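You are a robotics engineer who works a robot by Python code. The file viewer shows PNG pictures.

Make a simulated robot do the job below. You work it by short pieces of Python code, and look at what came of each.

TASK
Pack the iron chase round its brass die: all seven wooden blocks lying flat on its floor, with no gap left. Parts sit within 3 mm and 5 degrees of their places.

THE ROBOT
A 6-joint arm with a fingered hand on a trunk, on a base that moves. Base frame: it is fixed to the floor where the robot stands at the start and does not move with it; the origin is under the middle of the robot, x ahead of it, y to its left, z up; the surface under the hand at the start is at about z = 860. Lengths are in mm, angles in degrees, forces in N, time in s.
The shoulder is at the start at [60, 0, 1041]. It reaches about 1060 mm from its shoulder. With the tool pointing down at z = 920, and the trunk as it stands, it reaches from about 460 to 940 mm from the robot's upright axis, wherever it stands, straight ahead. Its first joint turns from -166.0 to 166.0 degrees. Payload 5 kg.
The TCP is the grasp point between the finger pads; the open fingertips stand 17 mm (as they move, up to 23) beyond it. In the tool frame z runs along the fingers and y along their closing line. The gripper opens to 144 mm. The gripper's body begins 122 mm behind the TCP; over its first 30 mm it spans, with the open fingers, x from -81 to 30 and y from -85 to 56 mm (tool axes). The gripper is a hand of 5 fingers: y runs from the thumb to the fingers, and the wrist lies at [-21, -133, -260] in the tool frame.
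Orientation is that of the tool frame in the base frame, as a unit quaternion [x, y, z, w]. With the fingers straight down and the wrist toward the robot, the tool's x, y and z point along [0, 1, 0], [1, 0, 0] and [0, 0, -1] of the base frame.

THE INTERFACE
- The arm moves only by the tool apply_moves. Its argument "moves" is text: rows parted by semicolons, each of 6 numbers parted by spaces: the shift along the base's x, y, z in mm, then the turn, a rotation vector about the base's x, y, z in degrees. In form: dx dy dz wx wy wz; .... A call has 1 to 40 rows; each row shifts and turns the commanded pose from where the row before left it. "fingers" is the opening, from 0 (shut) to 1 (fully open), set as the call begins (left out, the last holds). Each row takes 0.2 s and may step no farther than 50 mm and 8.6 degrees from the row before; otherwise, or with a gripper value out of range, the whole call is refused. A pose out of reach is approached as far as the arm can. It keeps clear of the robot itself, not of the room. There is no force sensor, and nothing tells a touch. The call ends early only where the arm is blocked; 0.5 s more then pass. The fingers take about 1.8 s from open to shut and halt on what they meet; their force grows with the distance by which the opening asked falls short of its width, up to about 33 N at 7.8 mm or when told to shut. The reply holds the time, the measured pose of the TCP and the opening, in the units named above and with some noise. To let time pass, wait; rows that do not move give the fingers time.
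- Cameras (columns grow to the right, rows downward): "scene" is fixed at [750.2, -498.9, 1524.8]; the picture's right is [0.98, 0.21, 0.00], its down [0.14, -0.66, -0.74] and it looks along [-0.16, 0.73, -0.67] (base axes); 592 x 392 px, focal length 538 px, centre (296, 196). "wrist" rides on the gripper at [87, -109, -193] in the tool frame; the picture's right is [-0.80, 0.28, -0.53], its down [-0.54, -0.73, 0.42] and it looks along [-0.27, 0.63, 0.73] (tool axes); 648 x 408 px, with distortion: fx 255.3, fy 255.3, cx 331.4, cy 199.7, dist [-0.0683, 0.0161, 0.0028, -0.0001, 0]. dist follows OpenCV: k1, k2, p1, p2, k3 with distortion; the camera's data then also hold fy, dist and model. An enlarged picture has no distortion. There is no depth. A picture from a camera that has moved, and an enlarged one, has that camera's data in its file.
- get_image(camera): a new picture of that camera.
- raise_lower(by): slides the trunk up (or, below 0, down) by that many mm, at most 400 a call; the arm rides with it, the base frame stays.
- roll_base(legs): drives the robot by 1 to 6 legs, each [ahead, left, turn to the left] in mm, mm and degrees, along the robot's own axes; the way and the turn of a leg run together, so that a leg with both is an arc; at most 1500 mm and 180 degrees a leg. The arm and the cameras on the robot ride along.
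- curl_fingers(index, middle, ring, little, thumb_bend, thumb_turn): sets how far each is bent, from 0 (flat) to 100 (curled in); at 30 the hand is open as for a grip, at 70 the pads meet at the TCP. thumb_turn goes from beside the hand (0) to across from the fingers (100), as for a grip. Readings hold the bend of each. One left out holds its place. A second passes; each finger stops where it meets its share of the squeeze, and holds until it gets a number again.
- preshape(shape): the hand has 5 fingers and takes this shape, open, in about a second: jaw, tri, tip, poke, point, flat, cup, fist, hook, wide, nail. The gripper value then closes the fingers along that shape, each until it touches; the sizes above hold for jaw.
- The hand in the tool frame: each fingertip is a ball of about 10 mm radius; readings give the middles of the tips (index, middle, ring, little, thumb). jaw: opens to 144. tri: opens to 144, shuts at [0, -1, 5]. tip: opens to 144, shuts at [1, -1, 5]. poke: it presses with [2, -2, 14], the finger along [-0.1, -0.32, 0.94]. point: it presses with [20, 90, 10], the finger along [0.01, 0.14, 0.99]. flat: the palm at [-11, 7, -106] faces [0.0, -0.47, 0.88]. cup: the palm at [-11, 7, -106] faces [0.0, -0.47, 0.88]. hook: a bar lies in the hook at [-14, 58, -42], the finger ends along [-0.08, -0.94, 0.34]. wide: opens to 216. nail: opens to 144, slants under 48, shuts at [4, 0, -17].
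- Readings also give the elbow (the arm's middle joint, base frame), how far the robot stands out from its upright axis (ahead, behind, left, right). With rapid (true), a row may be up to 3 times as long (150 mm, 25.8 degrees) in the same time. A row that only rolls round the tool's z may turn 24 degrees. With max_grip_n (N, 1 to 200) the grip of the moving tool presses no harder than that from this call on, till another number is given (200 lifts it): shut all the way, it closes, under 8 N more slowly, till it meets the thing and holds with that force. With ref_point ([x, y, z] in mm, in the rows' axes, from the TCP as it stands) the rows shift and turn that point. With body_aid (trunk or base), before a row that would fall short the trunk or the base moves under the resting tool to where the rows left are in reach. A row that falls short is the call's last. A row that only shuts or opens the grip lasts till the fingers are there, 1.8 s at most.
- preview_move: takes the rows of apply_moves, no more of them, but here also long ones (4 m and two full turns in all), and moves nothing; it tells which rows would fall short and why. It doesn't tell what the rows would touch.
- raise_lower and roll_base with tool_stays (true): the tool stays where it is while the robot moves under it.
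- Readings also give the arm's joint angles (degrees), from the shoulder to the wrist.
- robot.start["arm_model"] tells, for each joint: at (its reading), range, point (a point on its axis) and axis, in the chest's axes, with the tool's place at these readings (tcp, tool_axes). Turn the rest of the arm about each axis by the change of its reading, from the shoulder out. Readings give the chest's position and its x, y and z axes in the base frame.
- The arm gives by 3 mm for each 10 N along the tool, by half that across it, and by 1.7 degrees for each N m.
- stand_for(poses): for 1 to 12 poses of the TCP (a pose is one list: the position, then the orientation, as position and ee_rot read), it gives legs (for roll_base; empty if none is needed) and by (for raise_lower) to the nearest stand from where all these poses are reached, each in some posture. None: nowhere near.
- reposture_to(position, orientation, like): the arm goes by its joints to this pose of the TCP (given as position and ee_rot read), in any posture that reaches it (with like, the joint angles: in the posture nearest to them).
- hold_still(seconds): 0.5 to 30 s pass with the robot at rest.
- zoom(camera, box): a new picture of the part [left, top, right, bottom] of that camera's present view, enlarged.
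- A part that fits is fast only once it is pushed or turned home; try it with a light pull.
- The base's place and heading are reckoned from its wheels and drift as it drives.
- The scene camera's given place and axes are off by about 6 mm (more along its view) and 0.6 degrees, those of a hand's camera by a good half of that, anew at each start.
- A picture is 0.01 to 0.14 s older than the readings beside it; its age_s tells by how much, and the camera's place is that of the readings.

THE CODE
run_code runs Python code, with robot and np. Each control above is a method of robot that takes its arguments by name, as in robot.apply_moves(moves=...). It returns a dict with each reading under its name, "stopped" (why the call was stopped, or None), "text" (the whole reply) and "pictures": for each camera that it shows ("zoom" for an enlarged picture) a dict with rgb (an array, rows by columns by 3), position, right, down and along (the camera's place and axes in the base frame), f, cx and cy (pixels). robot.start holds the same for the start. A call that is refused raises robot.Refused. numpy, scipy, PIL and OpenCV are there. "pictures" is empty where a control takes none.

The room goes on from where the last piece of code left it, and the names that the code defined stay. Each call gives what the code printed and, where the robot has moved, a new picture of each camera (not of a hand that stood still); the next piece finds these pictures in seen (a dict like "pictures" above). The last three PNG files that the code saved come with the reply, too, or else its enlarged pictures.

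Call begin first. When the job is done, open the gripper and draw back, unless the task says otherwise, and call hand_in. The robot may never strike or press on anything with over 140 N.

Request:
begin()

```text
The code runs in /workdir/runs/start0.
time_s: 0.0
position: [522.8, 134.7, 1095.8]
ee_rot: [0.707, 0.707, 0.001, 0.001]
width: 143.8
shape: jaw
bend: [30.0, 30.0, 30.0, 30.0, 30.0, 97.0]
fingertips: [[8.7, 81.2, 5.0], [-16.4, 82.4, 5.9], [-38.9, 83.1, 0.0], [-60.4, 80.2, -26.3], [0.0, -83.3, 2.9]]
joint angles: [-19.0, -16.7, 0.0, 117.0, -29.9, 52.9, 12.7]
elbow: [0.3, -20.5, 1389.8]
trunk travel left (down, up): [-450.0, 140.0]
robot x, y, heading: [-1.0, 0.1, -0.2]
stands out: [629.0, 319.0, 319.0, 319.0]
chest position: [-0.4, 0.7, 1041.5]
chest axes: [[1.0, 0.0, -0.0004], [0.0, 1.0, -0.0006], [0.0004, 0.0006, 1.0]]
at 0 s; pictures: scene, wrist
```

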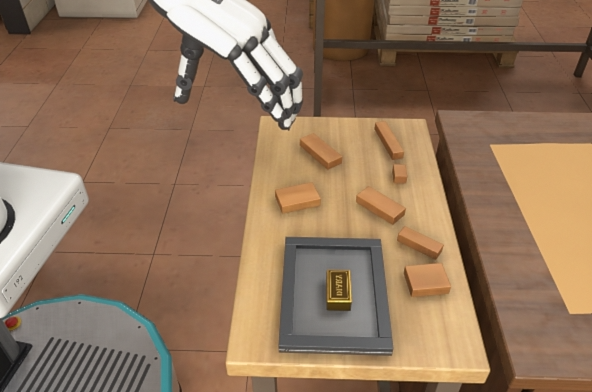

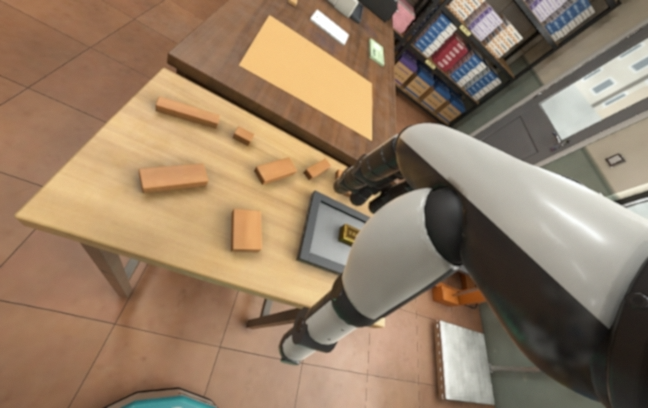

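```python
import numpy as np, cv2, json
from PIL import Image
print({k:v for k,v in robot.start.items() if k not in('pictures','text')})
for k,p in robot.start['pictures'].items():
    print(k,{a:b for a,b in p.items() if a!='rgb'})
Z={}
def zoom(name,cam,box):
    r=robot.zoom(camera=cam,box=box)
    p=r['pictures']['zoom']; Z[name]=p
    Image.fromarray(p['rgb']).save(name+'.png')
    print(name,p['rgb'].shape,{a:b for a,b in p.items() if a!='rgb'})
    return p
zoom('chase','scene',[265,225,415,365])
zoom('b1','scene',[265,115,415,230])
zoom('b2','scene',[350,180,470,310])
```

```text
{'stopped': None, 'time_s': 0.0, 'position': [522.8, 134.7, 1095.8], 'ee_rot': [0.707, 0.707, 0.001, 0.001], 'width': 143.8, 'shape': 'jaw', 'bend': [30.0, 30.0, 30.0, 30.0, 30.0, 97.0], 'fingertips': [[8.7, 81.2, 5.0], [-16.4, 82.4, 5.9], [-38.9, 83.1, 0.0], [-60.4, 80.2, -26.3], [0.0, -83.3, 2.9]], 'joint angles': [-19.0, -16.7, 0.0, 117.0, -29.9, 52.9, 12.7], 'elbow': [0.3, -20.5, 1389.8], 'trunk travel left (down, up)': [-450.0, 140.0], 'robot x, y, heading': [-1.0, 0.1, -0.2], 'stands out': [629.0, 319.0, 319.0, 319.0], 'chest position': [-0.4, 0.7, 1041.5], 'chest axes': [[1.0, 0.0, -0.0004], [0.0, 1.0, -0.0006], [0.0004, 0.0006, 1.0]], 'arm_model': {'at': [-18.97, -16.7, 0.0, 116.95, -29.89, 52.92, 12.69], 'range': [[-164.0, 164.0], [-84.0, 118.0], [0.0, 0.0], [2.0, 147.0], [-164.0, 164.0], [-164.0, 164.0], [-172.0, 172.0]], 'point': [[59.7, -0.6, -171.4], [59.6, -0.7, 0.3], [30.7, -10.6, 101.9], [-1.2, -21.8, 350.3], [127.6, 22.5, 365.5], [387.2, 111.8, 316.0], [429.3, 111.9, 260.1]], 'axis': [[0.0004, 0.0006, -1.0], [-0.3251, 0.9457, 0.0005], [0.0, 0.0, 0.0], [-0.3251, 0.9457, 0.0005], [0.9307, 0.32, -0.1774], [0.149, 0.8454, -0.513], [0.602, 0.001, -0.7985]], 'slides': [False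, False, False, False, False, False, False], 'tcp': [520.6, 133.4, 55.9], 'tool_axes': [[-0.0003, 1.0, 0.0011], [1.0, 0.0003, 0.0003], [0.0003, 0.0011, -1.0]]}}
scene {'position': array([ 750.2, -498.9, 1524.8]), 'right': array([0.9779, 0.2093, 0.    ]), 'down': array([ 0.1403, -0.6557, -0.7419]), 'along': array([-0.1553,  0.7255, -0.6705]), 'f': 538.5, 'cx': 296.0, 'cy': 196.0, 'age_s': 0.114}
wrist {'position': array([ 409.7,  221.8, 1289.1]), 'right': array([ 0.2831, -0.7968,  0.5337]), 'down': array([-0.7257, -0.5418, -0.424 ]), 'along': array([ 0.627 , -0.2673, -0.7317]), 'f': 255.3, 'cx': 331.4, 'cy': 199.7, 'fy': 255.3, 'dist': array([-0.0683,  0.0161,  0.0028, -0.0001,  0.    ]), 'model': 'radial', 'age_s': 0.107}
chase (392, 592, 3) {'position': array([ 750.2, -498.9, 1524.8]), 'right': array([0.9779, 0.2093, 0.    ]), 'down': array([ 0.1403, -0.6557, -0.7419]), 'along': array([-0.1553,  0.7255, -0.6705]), 'f': 1507.8, 'cx': 172.8, 'cy': -81.2, 'age_s': 0.114}
b1 (392, 592, 3) {'position': array([ 750.2, -498.9, 1524.8]), 'right': array([0.9779, 0.2093, 0.    ]), 'down': array([ 0.1403, -0.6557, -0.7419]), 'along': array([-0.1553,  0.7255, -0.6705]), 'f': 1835.6, 'cx': 146.0, 'cy': 276.1, 'age_s': 0.114}
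b2 (392, 592, 3) {'position': array([ 750.2, -498.9, 1524.8]), 'right': array([0.9779, 0.2093, 0.    ]), 'down': array([ 0.1403, -0.6557, -0.7419]), 'along': array([-0.1553,  0.7255, -0.6705]), 'f': 1623.8, 'cx': -47.8, 'cy': 48.2, 'age_s': 0.114}
at 0 s; pictures: chase.png, b1.png, b2.png
```

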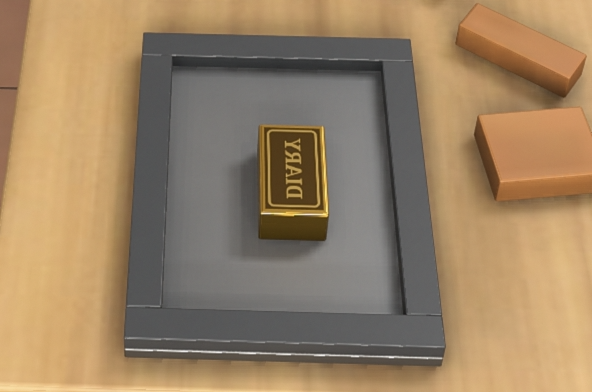

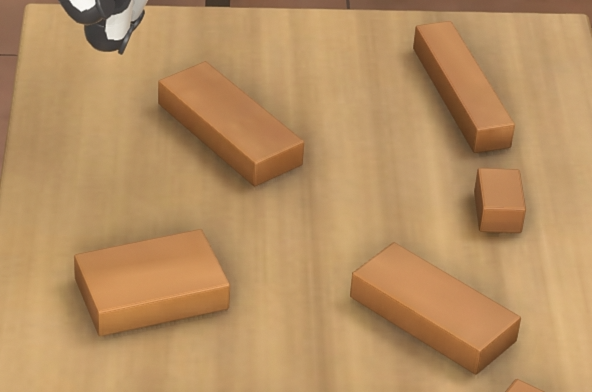

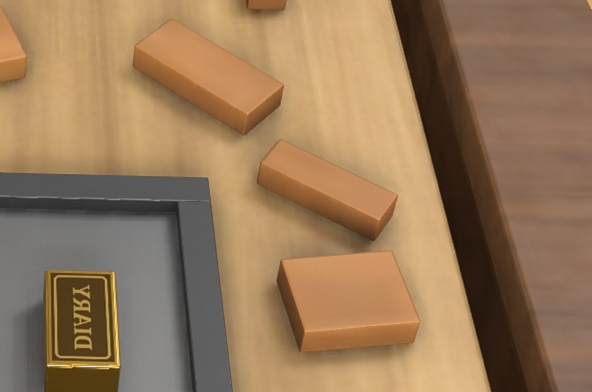

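```python
def ray(p,u,v):
    if 'dist' in p and p.get('dist') is not None and np.any(p['dist']):
        K=np.array([[p['f'],0,p['cx']],[0,p.get('fy',p['f']),p['cy']],[0,0,1]])
        x,y=cv2.undistortPoints(np.array([[[u,v]]],float),K,np.array(p['dist']))[0,0]
    else:
        x=(u-p['cx'])/p['f']; y=(v-p['cy'])/p['f']
    d=x*np.array(p['right'])+y*np.array(p['down'])+np.array(p['along'])
    return d
def onz(p,u,v,z):
    d=ray(p,u,v); o=np.array(p['position']); return o+d*(z-o[2])/d[2]
def proj(p,P):
    q=np.array(P,float)-p['position']
    x=q@p['right']/(q@p['along']); y=q@p['down']/(q@p['along'])
    if 'dist' in p and p.get('dist') is not None and np.any(p['dist']):
        k1,k2,p1,p2,k3=p['dist']; r2=x*x+y*y; s=1+k1*r2+k2*r2*r2
        x,y=x*s+2*p1*x*y+p2*(r2+2*x*x), y*s+p1*(r2+2*y*y)+2*p2*x*y
    return np.stack([p['f']*x+p['cx'],p['f']*y+p['cy']],-1)
def zc(name,u,v,w=98,cam='scene',save=False):
    h=w*392/592 if cam=='scene' else w*408/648
    r=robot.zoom(camera=cam,box=[u-w/2,v-h/2,u+w/2,v+h/2])
    p=r['pictures']['zoom']; Z[name]=p
    if save: Image.fromarray(p['rgb']).save(name+'.png')
    return p
cs={'A':(321,151),'B':(389,140),'C':(400,173),'D':(298,197),'E':(380,205),'F':(420,243),'G':(427,280),'die':(339,289)}
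for k,(u,v) in cs.items(): zc(k,u,v)
def mont(names,fn,cols=2):
    ims=[Z[n]['rgb'] for n in names]
    while len(ims)%cols: ims.append(np.zeros_like(ims[0]))
    M=np.vstack([np.hstack(ims[i:i+cols]) for i in range(0,len(ims),cols)])
    Image.fromarray(M).save(fn)
mont(['A','B','C','D'],'m1.png'); mont(['E','F','G','die'],'m2.png')
print(Z['A']['f'])
```

```text
3253.0
at 0 s; pictures: m1.png, m2.png
```

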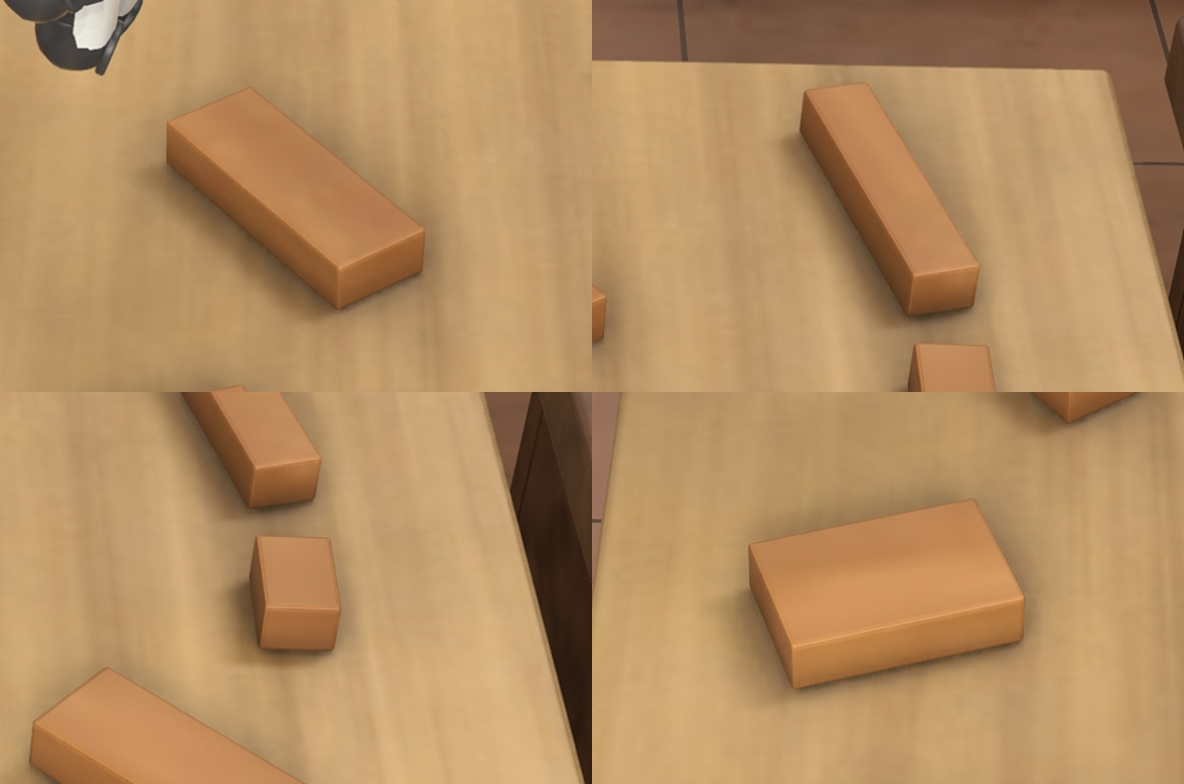

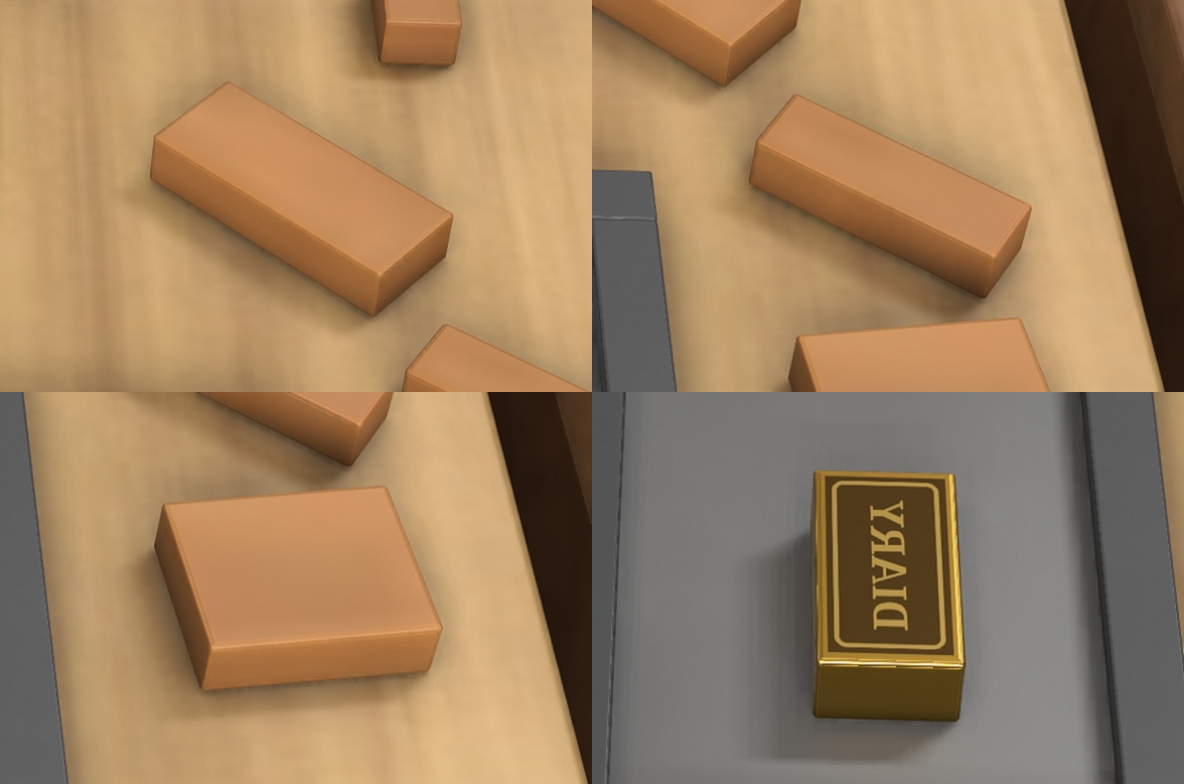

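```python
from scipy.optimize import least_squares
# top corners (in order), bottoms {index:px}
obs={
'A':([(167,122),(251,87),(425,230),(340,268)],{0:(167,162),2:(423,270),3:(339,309)}),
'B':([(805-592,91),(867-592,82),(979-592,266),(914-592,276)],{0:(800-592,131),2:(973-592,307),3:(909-592,316)}),
'C':([(256,536-392),(331,538-392),(341,609-392),(266,607-392)],{0:(250,577-392),2:(334,651-392),3:(260,648-392)}),
'D':([(749-592,546-392),(975-592,499-392),(1024-592,595-392),(793-592,645-392)],{0:(750-592,588-392),2:(1023-592,639-392),3:(795-592,689-392)}),
'E':([(154,137),(228,82),(453,214),(379,275)],{0:(151,177),2:(446,256),3:(374,317)}),
'F':([(756-592,142),(796-592,95),(1031-592,207),(993-592,257)],{0:(750-592,182),2:(1022-592,248),3:(985-592,298)}),
'G':([(163,505-392),(386,486-392),(442,628-392),(212,648-392)],{0:(155,546-392),2:(429,671-392),3:(202,690-392)}),
'die':([(814-592,471-392),(955-592,474-392),(966-592,667-392),(817-592,663-392)],{2:(960-592,721-392),3:(814-592,718-392)}),
}
def boxc(cx,cy,th,a,b,z):
    c,s=np.cos(np.radians(th)),np.sin(np.radians(th))
    return np.array([[cx+c*i*a/2-s*j*b/2,cy+s*i*a/2+c*j*b/2,z] for i,j in [(-1,1),(1,1),(1,-1),(-1,-1)]])
def fitbox(p,top,bot,z0=860,h=None):
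    P=np.array([onz(p,*t,z0+(h or 18)) for t in top]); c=P.mean(0)
    e=P[1]-P[0]; x0=[c[0],c[1],np.degrees(np.arctan2(e[1],e[0])),np.linalg.norm(e),np.linalg.norm(P[2]-P[1]),18]
    def f(x):
        T=boxc(*x[:5],z0+x[5]);B=boxc(*x[:5],z0)
        r=[(proj(p,T)-np.array(top)).ravel()]+[proj(p,B[i])-np.array(q) for i,q in bot.items()]
        if h: r.append([10*(x[5]-h)])
        return np.concatenate(r)
    s=least_squares(f,x0); return s.x,np.sqrt(np.mean(s.fun**2))
np.set_printoptions(precision=2,suppress=True,linewidth=150)
for k,(t,b) in obs.items(): print(k,*fitbox(Z[k],t,b))
zc('c1',305,255);zc('c2',365,255);zc('c3',305,335);zc('c4',365,335)
mont(['c1','c2','c3','c4'],'m1.png')
```

```text
A [617.99 353.58  46.88  34.73  95.94  16.76] 0.3894577325711647
B [748.63 418.99  24.89  22.62 108.38  16.89] 0.4615396192669938
C [778.39 314.22   9.17  23.27  35.09  16.92] 0.37984451286917487
D [602.12 207.18  29.71  71.41  45.99  17.49] 0.5565153521656913
E [750.64 219.54  57.39  34.97  83.44  16.59] 0.6264386437370902
F [823.6  141.6   65.39  22.7   71.41  16.13] 0.7222639291141149
G [837.16  64.25  18.07  59.08  46.91  16.97] 0.4438963480564643
die [706.54  14.04  10.39  36.    60.37  22.02] 0.18626127746427815
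at 0 s; pictures: m1.png
```

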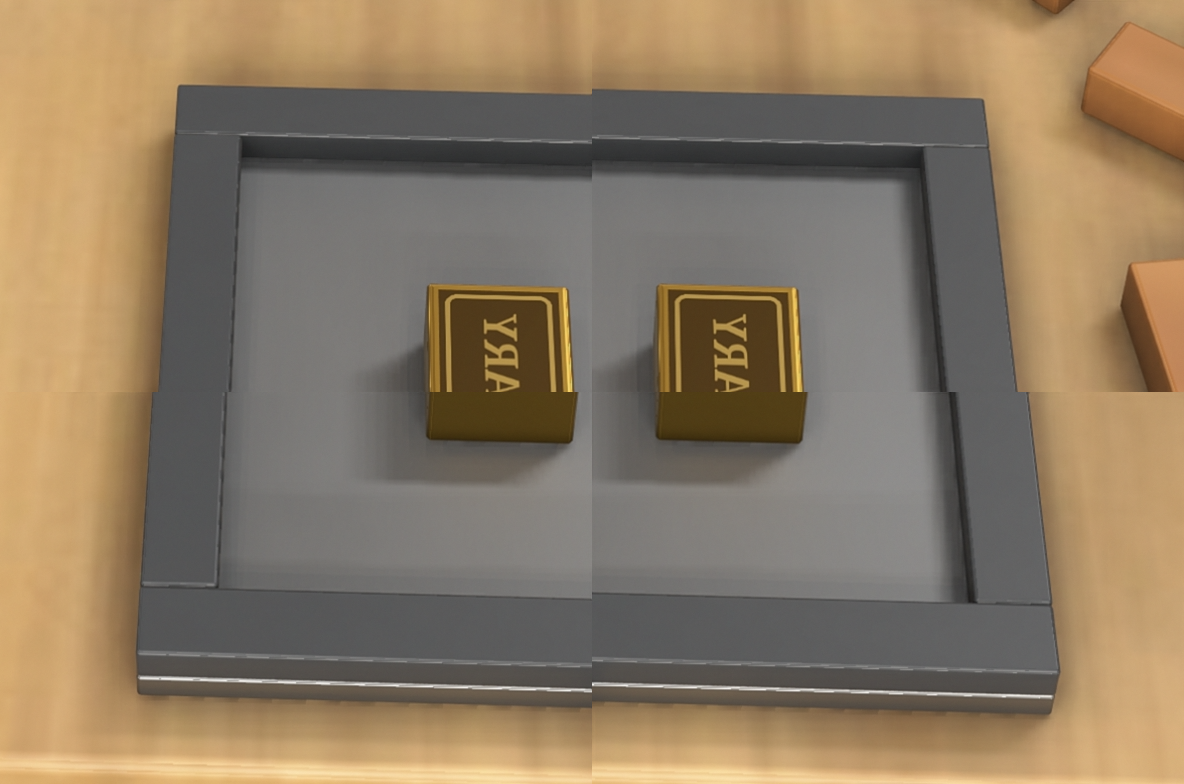

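```python
def fitchase():
    O={'c1':dict(o=(178,85),i=(241,136),f=(242,159)),
       'c2':dict(o=(984-592,99),i=(923-592,147),f=(919-592,168)),
       'c4':dict(o=(1059-592,672-392),i=(975-592,603-392),b=(1052-592,714-392)),
       'c3':dict(o=(137,651-392),i=(217,587-392),b=(138,694-392))}
    def f(x):
        cx,cy,th,a,b,w,zt,zf=x; r=[]
        for n,k in enumerate(['c1','c2','c4','c3']):
            for t,q in O[k].items():
                P={'o':boxc(cx,cy,th,a+2*w,b+2*w,zt),'i':boxc(cx,cy,th,a,b,zt),'f':boxc(cx,cy,th,a,b,zf),'b':boxc(cx,cy,th,a+2*w,b+2*w,860)}[t][n]
                r.append(proj(Z[k],P)-q)
        return np.concatenate(r)
    s=least_squares(f,[700,10,10,120,168,20,875,865]); return s.x,np.sqrt(np.mean(s.fun**2))
ch,e=fitchase(); print(ch,e)
d,e=fitbox(Z['die'],*obs['die'],z0=ch[7]); print(d,e)
th=np.radians(ch[2]); R2=np.array([[np.cos(th),-np.sin(th)],[np.sin(th),np.cos(th)]])
loc=R2.T@(d[:2]-ch[:2]); print(loc, (loc-d[3:5]/2+ch[3:5]/2)/12,(loc+d[3:5]/2+ch[3:5]/2)/12)
```

```text
[699.98  12.37  10.21 121.51 170.03  17.75 877.36 868.26] 0.7021249753649678
[707.09   7.67  10.39  35.55  59.62  21.74] 0.18626127746427454
[ 6.16 -5.88] [4.09 4.11] [7.06 9.08]
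at 0 s; pictures: none, as the robot has not moved
```

```python
sz={'A':(3,8),'B':(2,9),'C':(2,3),'D':(6,4),'E':(3,7),'F':(2,6),'G':(5,4)}
def solve(dx,dy):
    g=np.zeros((14,10),bool); g[dy:dy+5,dx:dx+3]=True; sols=[]
    def rec(rem,pl):
        if not rem: sols.append(dict(pl)); return
        y,x=np.argwhere(~g)[0]
        for k in rem:
            for w,h in {sz[k],sz[k][::-1]}:
                if x+w<=10 and y+h<=14 and not g[y:y+h,x:x+w].any():
                    g[y:y+h,x:x+w]=True; rec([r for r in rem if r!=k],pl+[(k,(int(x),int(y),w,h))]); g[y:y+h,x:x+w]=False
    rec(list(sz),[]); return sols
sols=solve(4,4)
for s in sols:
    G=np.full((14,10),'#')
    for k,(x,y,w,h) in s.items(): G[y:y+h,x:x+w]=k
    print(s); print('\n'.join(''.join(r) for r in G[::-1]))
```

```text
{'G': (0, 0, 4, 5), 'D': (4, 0, 6, 4), 'E': (7, 4, 3, 7), 'B': (0, 5, 2, 9), 'F': (2, 5, 2, 6), 'C': (4, 9, 3, 2), 'A': (2, 11, 8, 3)}
BBAAAAAAAA
BBAAAAAAAA
BBAAAAAAAA
BBFFCCCEEE
BBFFCCCEEE
BBFF###EEE
BBFF###EEE
BBFF###EEE
BBFF###EEE
GGGG###EEE
GGGGDDDDDD
GGGGDDDDDD
GGGGDDDDDD
GGGGDDDDDD
at 0 s; pictures: none, as the robot has not moved
```

```python
import time
from scipy.spatial.transform import Rotation as Rot
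sol=sols[0]
R0=np.array([[0,1,0],[1,0,0],[0,0,-1.]]).T
def Ry(yaw): return Rot.from_euler('z',yaw,degrees=True).as_matrix()@R0
last=dict(robot.start)
def upd(r):
    global last
    last=r
    if r.get('stopped'): print('STOPPED',r['stopped'])
    return r
def pose(r=None):
    r=r or last
    return np.array(r['position']),Rot.from_quat(r['ee_rot']).as_matrix()
def show(r=None):
    r=r or last
    print('t',r['time_s'],'pos',r['position'],'rot',r['ee_rot'],'w',r['width'],'bend',r['bend'],'\n tips',r['fingertips'],'\n q',r['joint angles'])
r=upd(robot.preshape(shape='tip')); print(r['text'])
for g in [0.75,0.5,0.35,0.25,0.16]:
    r=upd(robot.apply_moves(moves='0 0 0 0 0 0',fingers=g)); print(g,r['width'],r['bend'],r['fingertips'])
print(r['text'])
```

```text
time_s: 0.9
position: [522.6, 134.9, 1096.1]
ee_rot: [0.708, 0.706, 0.0, 0.001]
width: 140.0
shape: tip
bend: [32.0, 90.0, 94.0, 93.0, 31.0, 97.0]
fingertips: [[0.6, 76.5, 5.7], [-12.9, -5.6, -60.0], [-36.2, -11.5, -75.5], [-52.6, -12.2, -81.4], [0.0, -83.3, 2.9]]
joint angles: [-19.1, -16.7, 0.0, 116.9, -30.1, 53.1, 12.9]
elbow: [0.3, -20.5, 1389.8]
trunk travel left (down, up): [-450.0, 140.0]
robot x, y, heading: [-1.0, 0.1, -0.2]
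stands out: [611.0, 319.0, 319.0, 319.0]
chest position: [-0.5, 0.7, 1041.5]
chest axes: [[1.0, 0.0, -0.0003], [0.0, 1.0, -0.0006], [0.0003, 0.0006, 1.0]]
0.75 109.1 [40.0, 93.0, 95.0, 96.0, 40.0, 99.0] [[-0.2, 64.5, 6.2], [-14.0, -4.7, -65.5], [-34.6, -9.7, -77.4], [-51.1, -11.3, -88.5], [0.1, -64.9, 3.9]]
0.5 70.2 [50.0, 93.0, 95.0, 96.0, 51.0, 100.0] [[-0.2, 44.6, 6.1], [-13.2, -5.4, -67.2], [-35.1, -9.6, -79.8], [-51.1, -11.3, -88.5], [0.9, -46.2, 3.7]]
0.35 44.9 [58.0, 94.0, 96.0, 97.0, 57.0, 100.0] [[0.7, 31.1, 5.0], [-12.9, -5.8, -69.4], [-34.6, -10.4, -80.1], [-51.8, -12.2, -88.3], [1.2, -31.8, 4.3]]
0.25 34.2 [59.0, 93.0, 95.0, 96.0, 60.0, 100.0] [[0.9, 28.3, 5.8], [-13.3, -5.0, -66.3], [-34.9, -9.9, -78.6], [-50.2, -11.7, -88.3], [-0.1, -28.8, 4.4]]
0.16 22.9 [65.0, 93.0, 95.0, 96.0, 63.0, 100.0] [[1.2, 18.3, 5.1], [-13.0, -5.7, -67.9], [-34.9, -9.9, -78.6], [-52.0, -10.4, -88.1], [-0.3, -21.6, 3.3]]
time_s: 7.3
position: [521.1, 135.2, 1096.1]
ee_rot: [0.707, 0.707, 0.001, 0.001]
width: 22.9
shape: tip
bend: [65.0, 93.0, 95.0, 96.0, 63.0, 100.0]
fingertips: [[1.2, 18.3, 5.1], [-13.0, -5.7, -67.9], [-34.9, -9.9, -78.6], [-52.0, -10.4, -88.1], [-0.3, -21.6, 3.3]]
joint angles: [-19.0, -16.8, 0.0, 116.9, -29.9, 53.1, 12.6]
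elbow: [0.3, -20.5, 1389.8]
joints allow a turn about the tool's z of: [130.0, -130.0]
trunk travel left (down, up): [-450.0, 140.0]
robot x, y, heading: [-1.0, 0.1, -0.2]
stands out: [581.0, 319.0, 319.0, 319.0]
chest position: [-0.4, 0.7, 1041.5]
chest axes: [[1.0, 0.0, -0.0004], [0.0, 1.0, -0.0006], [0.0004, 0.0006, 1.0]]
at 7 s; pictures: scene, wrist
```

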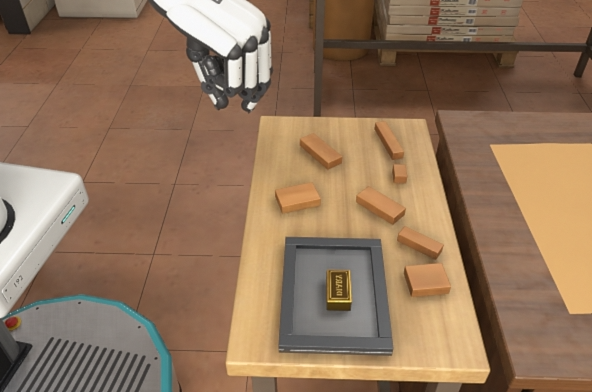

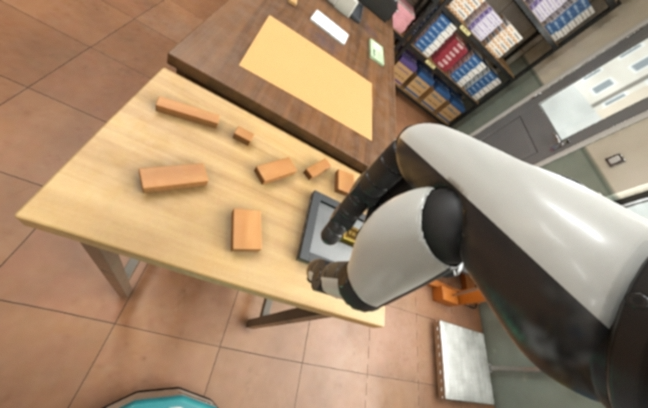

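```python
ims=[]
for sh in ['tri','nail']:
    r=upd(robot.preshape(shape=sh)); print(sh,r['width'],r['bend'],r['fingertips'])
    for g in [0.66,0.5,0.33,0.25,0.16]:
        r=upd(robot.apply_moves(moves='0 0 0 0 0 0;0 0 0 0 0 0;0 0 0 0 0 0',fingers=g)); print(g,r['width'],r['bend'],r['fingertips'])
        if g==0.25:
            zc(sh+'s',235,85,w=110); 
zc('w',330,250,w=160,cam='wrist',save=True)
mont(['tris','nails'],'m1.png')
```

```text
tri 135.4 [32.0, 33.0, 95.0, 96.0, 34.0, 99.0] [[9.6, 76.6, 6.2], [-12.8, 76.3, 6.8], [-34.9, -9.9, -78.6], [-52.0, -10.4, -88.1], [-0.9, -80.5, 2.8]]
0.66 95.9 [43.0, 43.0, 95.0, 96.0, 44.0, 99.0] [[12.2, 58.5, 6.1], [-12.6, 58.7, 5.6], [-34.9, -9.9, -78.6], [-52.1, -12.4, -88.2], [-0.3, -59.9, 4.1]]
0.5 70.4 [50.0, 50.0, 95.0, 96.0, 51.0, 100.0] [[12.7, 45.0, 5.8], [-11.7, 46.1, 5.1], [-34.9, -9.9, -78.6], [-52.1, -12.4, -88.2], [0.4, -47.1, 3.7]]
0.33 47.0 [57.0, 57.0, 95.0, 96.0, 57.0, 100.0] [[11.0, 34.2, 5.5], [-12.8, 34.5, 4.8], [-34.1, -10.3, -78.2], [-52.1, -12.4, -88.2], [0.3, -34.9, 3.9]]
0.25 35.0 [60.0, 60.0, 95.0, 96.0, 60.0, 100.0] [[11.9, 27.9, 5.7], [-12.0, 27.7, 5.7], [-36.2, -9.0, -79.4], [-52.1, -12.4, -88.2], [-0.4, -29.1, 4.5]]
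0.16 22.4 [64.0, 64.0, 95.0, 96.0, 64.0, 100.0] [[11.6, 20.7, 4.3], [-11.6, 22.1, 5.0], [-34.5, -10.0, -77.8], [-51.8, -10.6, -88.2], [-0.3, -23.7, 3.5]]
nail 132.1 [31.0, 92.0, 95.0, 96.0, 33.0, 99.0] [[0.6, 81.5, 4.0], [-12.7, -4.0, -64.1], [-34.5, -10.0, -77.8], [-51.8, -10.6, -88.2], [-0.3, -81.0, 3.3]]
0.66 94.4 [43.0, 93.0, 95.0, 96.0, 44.0, 99.0] [[-0.5, 57.1, 6.0], [-12.3, -4.7, -67.5], [-34.5, -10.0, -77.8], [-51.7, -13.0, -88.4], [1.2, -57.6, 5.2]]
0.5 71.9 [50.0, 93.0, 95.0, 96.0, 51.0, 100.0] [[0.4, 45.9, 5.6], [-12.9, -4.8, -67.1], [-34.5, -10.0, -77.8], [-51.7, -13.0, -88.4], [-0.4, -48.3, 4.0]]
0.33 45.3 [67.0, 93.0, 95.0, 96.0, 48.0, 100.0] [[1.6, 33.6, -16.4], [-12.9, -4.8, -67.1], [-34.2, -10.3, -78.9], [-51.7, -13.0, -88.4], [1.9, -35.5, -17.7]]
0.25 34.1 [71.0, 93.0, 95.0, 96.0, 48.0, 100.0] [[2.7, 28.0, -16.2], [-13.0, -5.2, -67.6], [-35.1, -10.6, -78.4], [-51.7, -13.0, -88.4], [3.9, -29.3, -18.1]]
0.16 21.8 [72.0, 93.0, 95.0, 96.0, 48.0, 100.0] [[4.0, 21.7, -15.4], [-11.8, -6.2, -67.4], [-35.1, -10.6, -78.4], [-51.7, -13.0, -88.4], [2.7, -22.8, -17.9]]
at 24 s; pictures: scene, wrist, w.png, m1.png
```

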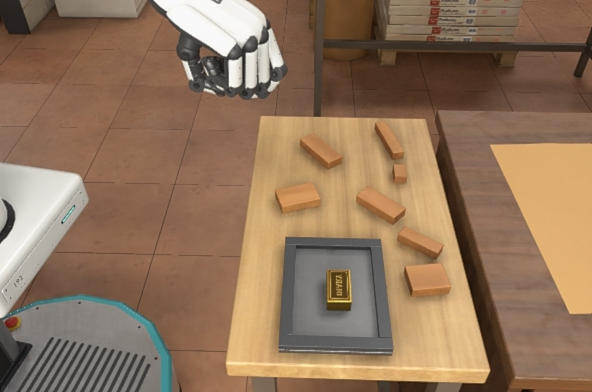

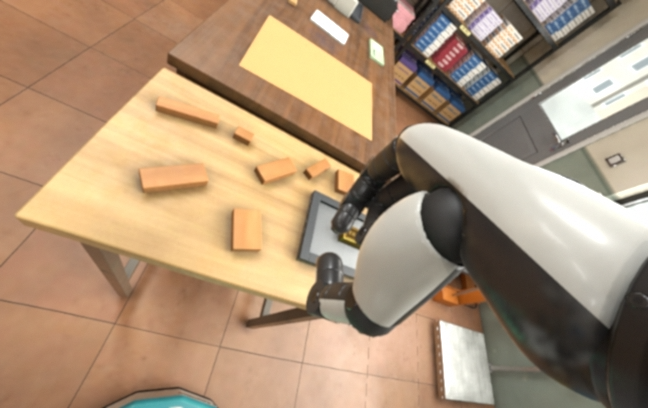

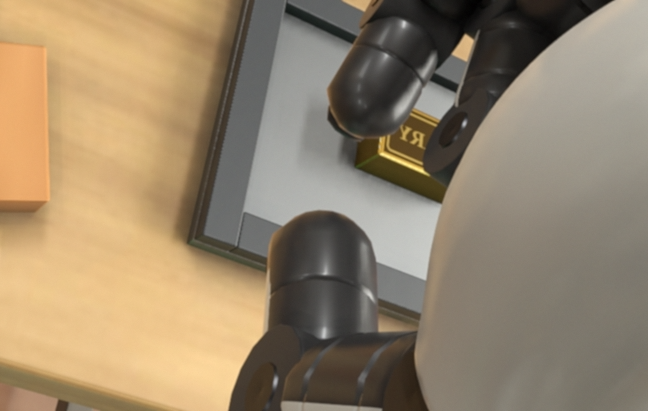

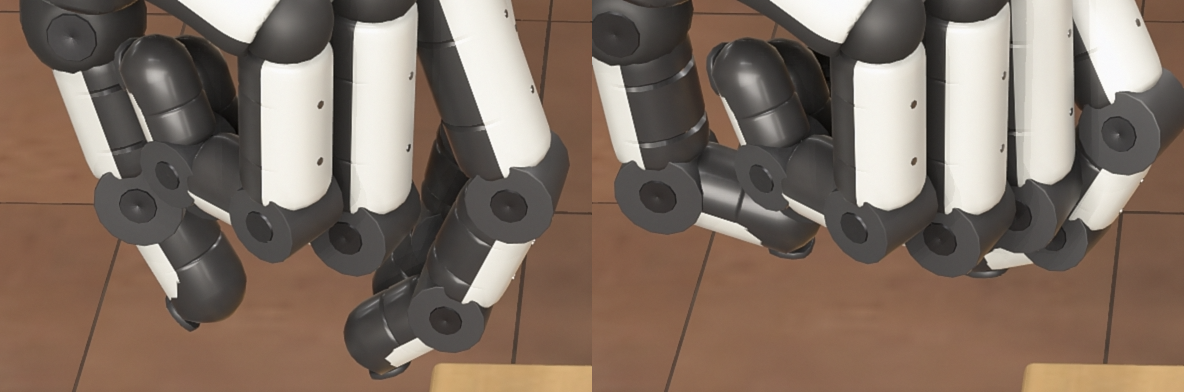

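```python
print({a:b for a,b in Z['w'].items() if a!='rgb'})
cmdP=np.array([522.6,134.8,1096.0]); cmdR=R0.copy()
def rows_to(P,R,step=35,rstep=6,P0=None,Rs=None):
    P0=cmdP if P0 is None else P0; Rs=cmdR if Rs is None else Rs
    d=np.array(P,float)-P0; w=Rot.from_matrix(R@Rs.T).as_rotvec(degrees=True)
    n=int(max(1,np.ceil(np.linalg.norm(d)/step),np.ceil(np.linalg.norm(w)/rstep)))
    return [np.r_[d,w]/n]*n
def fmt(rows): return ';'.join(' '.join('%.3f'%x for x in r) for r in rows)
def goto(P=None,R=None,step=35,rstep=6,quiet=False,**kw):
    global cmdP,cmdR
    P=cmdP if P is None else np.array(P,float)
    R=cmdR if R is None else (Ry(R) if np.isscalar(R) else R)
    rows=rows_to(P,R,step,rstep)
    for i in range(0,len(rows),40):
        r=upd(robot.apply_moves(moves=fmt(rows[i:i+40]),**kw))
        if r['stopped']:
            print(r['text']); cmdP,cmdR=pose(r); raise RuntimeError('stopped')
    cmdP,cmdR=P.copy(),R.copy()
    p,Rm=pose(r)
    if not quiet: print('at',p,'err',p-P,'rot err',Rot.from_matrix(Rm@R.T).as_rotvec(degrees=True),'w',r['width'])
    return r
def prev(P,yaw):
    rows=rows_to(np.array(P,float),Ry(yaw),step=100,rstep=20)
    return robot.preview_move(moves=fmt(rows))['text']
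for P,y in [((700,12,885),10),((740,20,885),-80),((740,20,885),100),((837,64,875),-72),((837,64,875),18),((748,419,875),25),((748,419,875),-65),((778,314,875),-81),((778,314,875),99),((823,141,875),-25),((618,353,875),-43)]:
    print(P,y,prev(P,y))
```

```text
{'position': array([ 409.3,  221.8, 1289.6]), 'right': array([ 0.28, -0.8 ,  0.53]), 'down': array([-0.73, -0.54, -0.42]), 'along': array([ 0.63, -0.27, -0.73]), 'f': 1019.2, 'cx': 329.6, 'cy': 2.0, 'age_s': 0.103}
(700, 12, 885) 10 every row is in reach
fingertips at the last pose, as now bent (base frame): [[720.0, 19.0, 901.0], [695.0, -2.0, 952.0], [695.0, -25.0, 963.0], [696.0, -42.0, 973.0], [675.0, 10.0, 903.0]]
(740, 20, 885) -80 every row is in reach
fingertips at the last pose, as now bent (base frame): [[746.0, -2.0, 901.0], [726.0, 23.0, 952.0], [702.0, 23.0, 963.0], [685.0, 22.0, 973.0], [737.0, 42.0, 903.0]]
(740, 20, 885) 100 every row is in reach
fingertips at the last pose, as now bent (base frame): [[731.0, 40.0, 901.0], [751.0, 15.0, 952.0], [775.0, 15.0, 963.0], [792.0, 16.0, 973.0], [740.0, -4.0, 903.0]]
(837, 64, 875) -72 every row is in reach
fingertips at the last pose, as now bent (base frame): [[846.0, 44.0, 892.0], [822.0, 65.0, 943.0], [799.0, 62.0, 954.0], [782.0, 59.0, 964.0], [831.0, 86.0, 894.0]]
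(837, 64, 875) 18 every row is in reach
fingertips at the last pose, as now bent (base frame): [[855.0, 74.0, 892.0], [833.0, 50.0, 943.0], [837.0, 27.0, 954.0], [840.0, 10.0, 964.0], [813.0, 59.0, 894.0]]
(748, 419, 875) 25 every row is in reach
fingertips at the last pose, as now bent (base frame): [[765.0, 431.0, 891.0], [746.0, 405.0, 942.0], [752.0, 382.0, 953.0], [758.0, 366.0, 963.0], [724.0, 411.0, 893.0]]
(748, 419, 875) -65 would fall short: row 5 (row 5: the arm is stretched; short by 40.0 mm and 6.0 degrees; no clear posture reaches the last pose from here; it does with the base 71.0 mm ahead and 71.0 to the left; it does with the tool turned by [28.0, -10.0, 0.0] degrees about the base axes; with body_aid the robot looks for a place from which the rows are in reach)
fingertips at the last pose, as now bent (base frame): [[759.0, 400.0, 891.0], [733.0, 418.0, 942.0], [711.0, 412.0, 953.0], [694.0, 407.0, 963.0], [739.0, 440.0, 893.0]]
(778, 314, 875) -81 would fall short: row 5 (row 5: the arm is stretched; short by 34.0 mm and 8.0 degrees; no clear posture reaches the last pose from here; it does with the base 71.0 mm ahead and 71.0 to the left; it does with the tool turned by [24.0, -18.0, 0.0] degrees about the base axes; with body_aid the robot looks for a place from which the rows are in reach)
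fingertips at the last pose, as now bent (base frame): [[784.0, 292.0, 891.0], [764.0, 317.0, 942.0], [740.0, 317.0, 953.0], [723.0, 317.0, 963.0], [776.0, 336.0, 893.0]]
(778, 314, 875) 99 would fall short: row 5 (row 5: the arm is stretched; short by 16.0 mm and 4.0 degrees; no clear posture reaches the last pose from here; it does with the base 100.0 mm ahead and 0.0 to the left; it does with the tool turned by [24.0, -18.0, 0.0] degrees about the base axes; with body_aid the robot looks for a place from which the rows are in reach)
fingertips at the last pose, as now bent (base frame): [[769.0, 334.0, 891.0], [789.0, 309.0, 942.0], [813.0, 309.0, 953.0], [830.0, 309.0, 963.0], [777.0, 290.0, 893.0]]
(823, 141, 875) -25 every row is in reach
fingertips at the last pose, as now bent (base frame): [[843.0, 135.0, 892.0], [811.0, 132.0, 943.0], [798.0, 113.0, 954.0], [789.0, 98.0, 964.0], [802.0, 153.0, 894.0]]
(618, 353, 875) -43 every row is in reach
fingertips at the last pose, as now bent (base frame): [[635.0, 340.0, 892.0], [604.0, 347.0, 943.0], [585.0, 333.0, 954.0], [572.0, 322.0, 964.0], [602.0, 370.0, 894.0]]
at 24 s; pictures: scene, wrist
```

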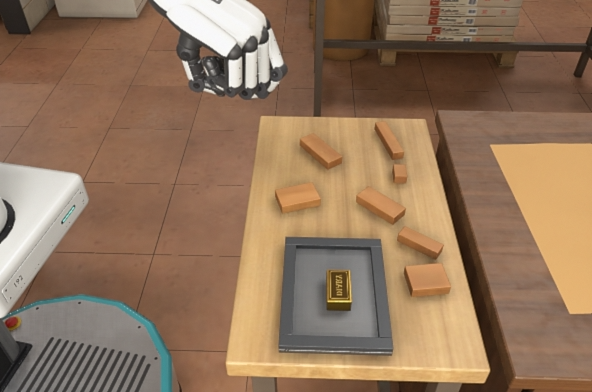

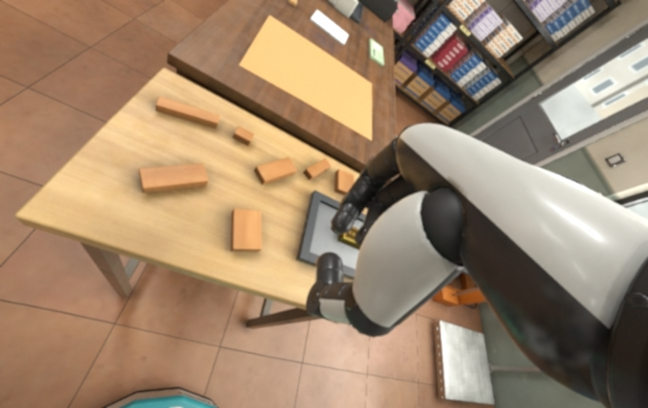

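```python
upd(robot.preshape(shape='tip'))
goto([640,120,1000],0,fingers=0.9)
print(last['text'])
```

```text
at [ 639.3  117.8 1002. ] err [-0.7 -2.2  2. ] rot err [0.   0.16 0.08] w 130.5
time_s: 27.1
position: [639.3, 117.8, 1002.0]
ee_rot: [0.707, 0.708, -0.001, -0.001]
width: 130.5
shape: tip
bend: [34.0, 93.0, 95.0, 96.0, 34.0, 98.0]
fingertips: [[1.1, 75.0, 6.1], [-11.8, -6.2, -67.4], [-35.1, -10.6, -78.4], [-51.7, -13.0, -88.4], [0.4, -76.7, 5.1]]
joint angles: [-12.2, 4.1, 0.0, 109.4, -23.4, 36.0, 12.7]
elbow: [123.4, 11.9, 1390.9]
joints allow a turn about the tool's z of: [130.0, 0.0]
trunk travel left (down, up): [-450.0, 140.0]
robot x, y, heading: [-1.0, 0.1, -0.2]
stands out: [726.0, 319.0, 319.0, 319.0]
chest position: [0.0, 0.7, 1041.5]
chest axes: [[1.0, 0.0, -0.0008], [0.0, 1.0, -0.0007], [0.0008, 0.0007, 1.0]]
at 27 s; pictures: scene, wrist
```

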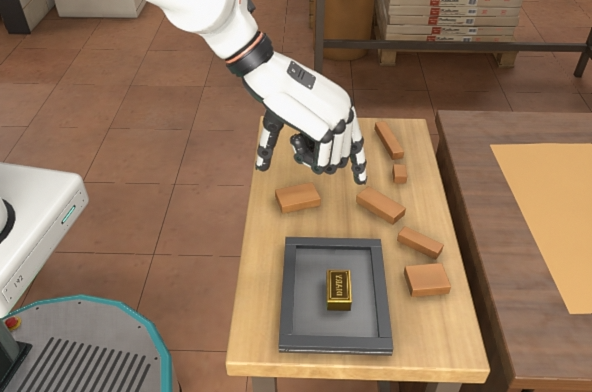

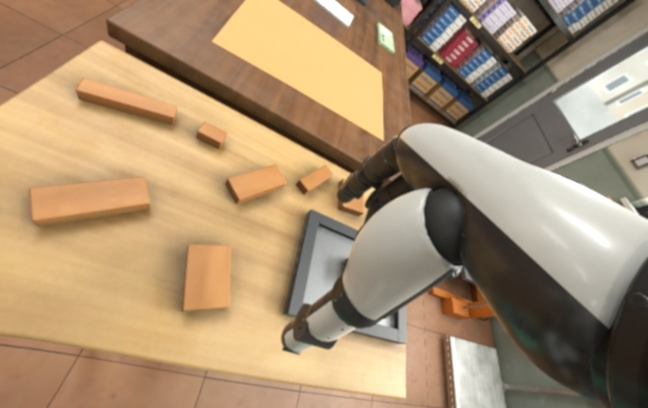

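```python
def avgpose(n=4):
    Ps=[];Rs=[]
    for i in range(n):
        r=upd(robot.hold_still(seconds=0.5)); p,R=pose(r); Ps.append(p); Rs.append(R)
    return np.mean(Ps,0),Rot.from_matrix(np.array(Rs)).mean().as_matrix(),np.array(Ps)
p,R,Ps=avgpose(8); print(Ps, Rot.from_matrix(R@cmdR.T).as_rotvec(degrees=True))
for i in range(4):
    r=robot.get_image(camera='wrist'); w=r['pictures']['wrist']
    print(r.get('position'),r.get('ee_rot'),w['position'],[list(map(float,w[k])) for k in('right','along')])
print(r['text'])
print(prev(cmdP,-60)); print(prev(cmdP,60))
```

```text
[[ 639.4  118.  1002. ]
 [ 639.4  118.  1002. ]
 [ 639.4  118.  1002. ]
 [ 639.4  118.  1002. ]
 [ 639.4  118.  1002. ]
 [ 639.4  118.  1002. ]
 [ 639.4  118.  1002. ]
 [ 639.4  118.  1002. ]] [0.08 0.08 0.08]
None None [ 528.3  206.7 1195.1] [[0.2853, -0.7954, 0.5349], [0.6265, -0.2676, -0.732]]
None None [ 528.3  206.7 1195.1] [[0.2853, -0.7954, 0.5349], [0.6265, -0.2676, -0.732]]
None None [ 528.3  206.7 1195.1] [[0.2853, -0.7954, 0.5349], [0.6265, -0.2676, -0.732]]
None None [ 528.3  206.7 1195.1] [[0.2853, -0.7954, 0.5349], [0.6265, -0.2676, -0.732]]
taken
every row is in reach
fingertips at the last pose, as now bent (base frame): [[677.0, 55.0, 994.0], [625.0, 118.0, 1067.0], [603.0, 110.0, 1078.0], [587.0, 103.0, 1088.0], [600.0, 185.0, 995.0]]
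every row is in reach
fingertips at the last pose, as now bent (base frame): [[675.0, 185.0, 994.0], [646.0, 108.0, 1067.0], [664.0, 93.0, 1078.0], [678.0, 83.0, 1088.0], [600.0, 53.0, 995.0]]
at 31 s; pictures: scene, wrist
```

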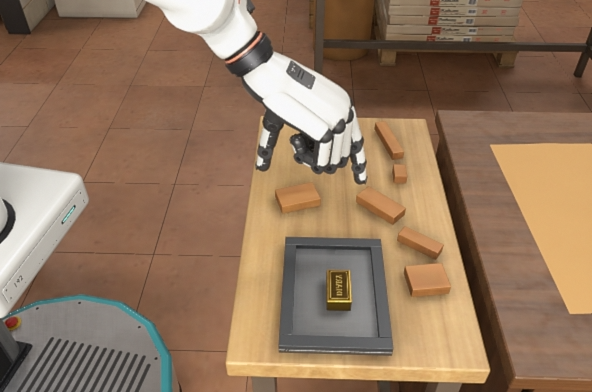

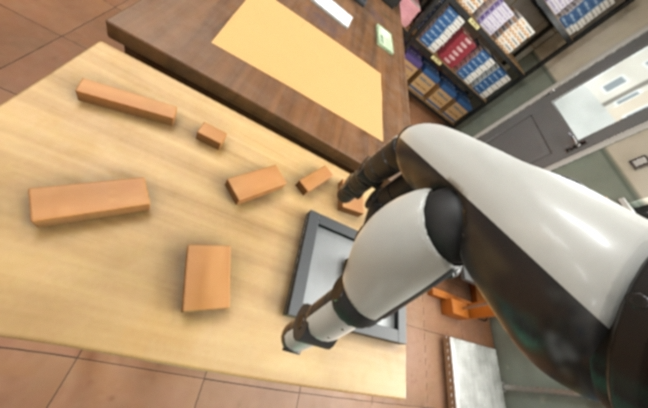

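```python
W0={}
for k,(t,b) in obs.items():
    if k!='die': W0[k]=fitbox(Z[k],t,b)[0]
handpoly=np.array([(648,195),(430,118),(395,130),(332,182),(335,205),(355,215),(338,275),(275,330),(285,360),(330,355),(440,290),(545,408),(648,408)],np.int32)
def inhand(uv): return cv2.pointPolygonTest(handpoly,(float(uv[0]),float(uv[1])),True)>-2
def zoom_on(cam,pts,full=None,margin=10,minw=None):
    full=full or robot.get_image(camera=cam)['pictures'][cam]
    H,Wd=full['rgb'].shape[:2]; uv=proj(full,pts)
    lo=uv.min(0)-margin; hi=uv.max(0)+margin; c=(lo+hi)/2
    w=max(hi[0]-lo[0],(hi[1]-lo[1])*Wd/H,minw or Wd/6); w=min(w,Wd); h=w*H/Wd
    c=np.clip(c,[w/2,h/2],[Wd-w/2,H-h/2])
    return robot.zoom(camera=cam,box=[float(x) for x in (c[0]-w/2,c[1]-h/2,c[0]+w/2,c[1]+h/2)])['pictures']['zoom']
views=[]
def collect():
    upd(robot.hold_still(seconds=0.5))
    full=robot.get_image(camera='wrist')['pictures']['wrist']
    V=dict(full=full,read=pose(),cmd=(cmdP.copy(),cmdR.copy()),z={},q=last['joint angles'])
    objs={k:np.vstack([boxc(*x[:5],860),boxc(*x[:5],877)]) for k,x in W0.items()}
    objs['chase']=boxc(ch[0],ch[1],ch[2],160,210,870)
    for k,P in objs.items():
        if ((P-full['position'])@full['along']).min()<50: continue
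        uv=proj(full,P); c=uv.mean(0)
        if not(25<c[0]<620 and 20<c[1]<388) or inhand(c): continue
        V['z'][k]=zoom_on('wrist',P,full,margin=16,minw=140)
    views.append(V); print(len(views)-1,list(V['z']), 'cam in tool (read)',V['read'][1].T@(full['position']-V['read'][0]),'(cmd)',cmdR.T@(full['position']-cmdP))
collect()
for P,y in [((720,150,970),0),((760,-20,970),0),((700,-80,970),10),((700,-60,970),-30),((640,20,970),-60),((620,20,970),-80),((640,220,970),-50)]:
    goto(P,y); collect()
ims=[cv2.resize(V['full']['rgb'],(432,272)) for V in views]+[np.zeros((272,432,3),np.uint8)]
Image.fromarray(np.vstack([np.hstack(ims[i:i+3]) for i in (0,3,6)])).save('m1.png')
```

```text
0 ['A', 'B', 'C', 'D', 'E', 'F'] cam in tool (read) [  89.13 -111.25 -192.82] (cmd) [  86.7 -111.7 -195.1]
at [718.1 150.7 970.3] err [-1.9  0.7  0.3] rot err [-0.24  0.41  0.16] w 130.5
1 ['B', 'C', 'D', 'E', 'F', 'chase'] cam in tool (read) [  87.37 -110.1  -192.47] (cmd) [  88.2 -111.6 -192.6]
at [762.6 -21.  970.7] err [ 2.6 -1.   0.7] rot err [ 0.    0.16 -0.08] w 130.5
2 ['E', 'F', 'G', 'chase'] cam in tool (read) [  87.24 -111.87 -192.48] (cmd) [  86.5 -108.6 -193.5]
at [698.7 -81.3 972.1] err [-1.3 -1.3  2.1] rot err [ 0.04 -0.48  0.23] w 130.5
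3 ['C', 'E', 'F', 'G', 'chase'] cam in tool (read) [  87.88 -111.37 -193.1 ] (cmd) [  86.6  -112.78 -194.7 ]
at [699.1 -60.2 970.3] err [-0.9 -0.2  0.3] rot err [ 0.27 -0.24  0.  ] w 130.5
4 ['F', 'G', 'chase'] cam in tool (read) [  86.12 -110.94 -193.35] (cmd) [  83.98 -112.34 -194.1 ]
at [637.9  19.3 969.6] err [-2.1 -0.7 -0.4] rot err [-0.11 -0.03 -0.09] w 130.5
5 ['F', 'G', 'chase'] cam in tool (read) [  85.95 -109.49 -193.72] (cmd) [  84.46 -109.89 -192.9 ]
at [618.8  21.8 971. ] err [-1.2  1.8  1. ] rot err [-0.11 -0.01 -0.02] w 130.5
6 ['G', 'chase'] cam in tool (read) [  83.85 -108.73 -191.63] (cmd) [  83.07 -111.16 -192.4 ]
at [638.  220.8 969.5] err [-2.   0.8 -0.5] rot err [-0.08  0.22 -0.12] w 130.5
7 ['A', 'C', 'D', 'E', 'F', 'G'] cam in tool (read) [  86.57 -109.85 -194.47] (cmd) [  87.01 -111.32 -193.6 ]
at 46 s; pictures: scene, wrist, m1.png
```

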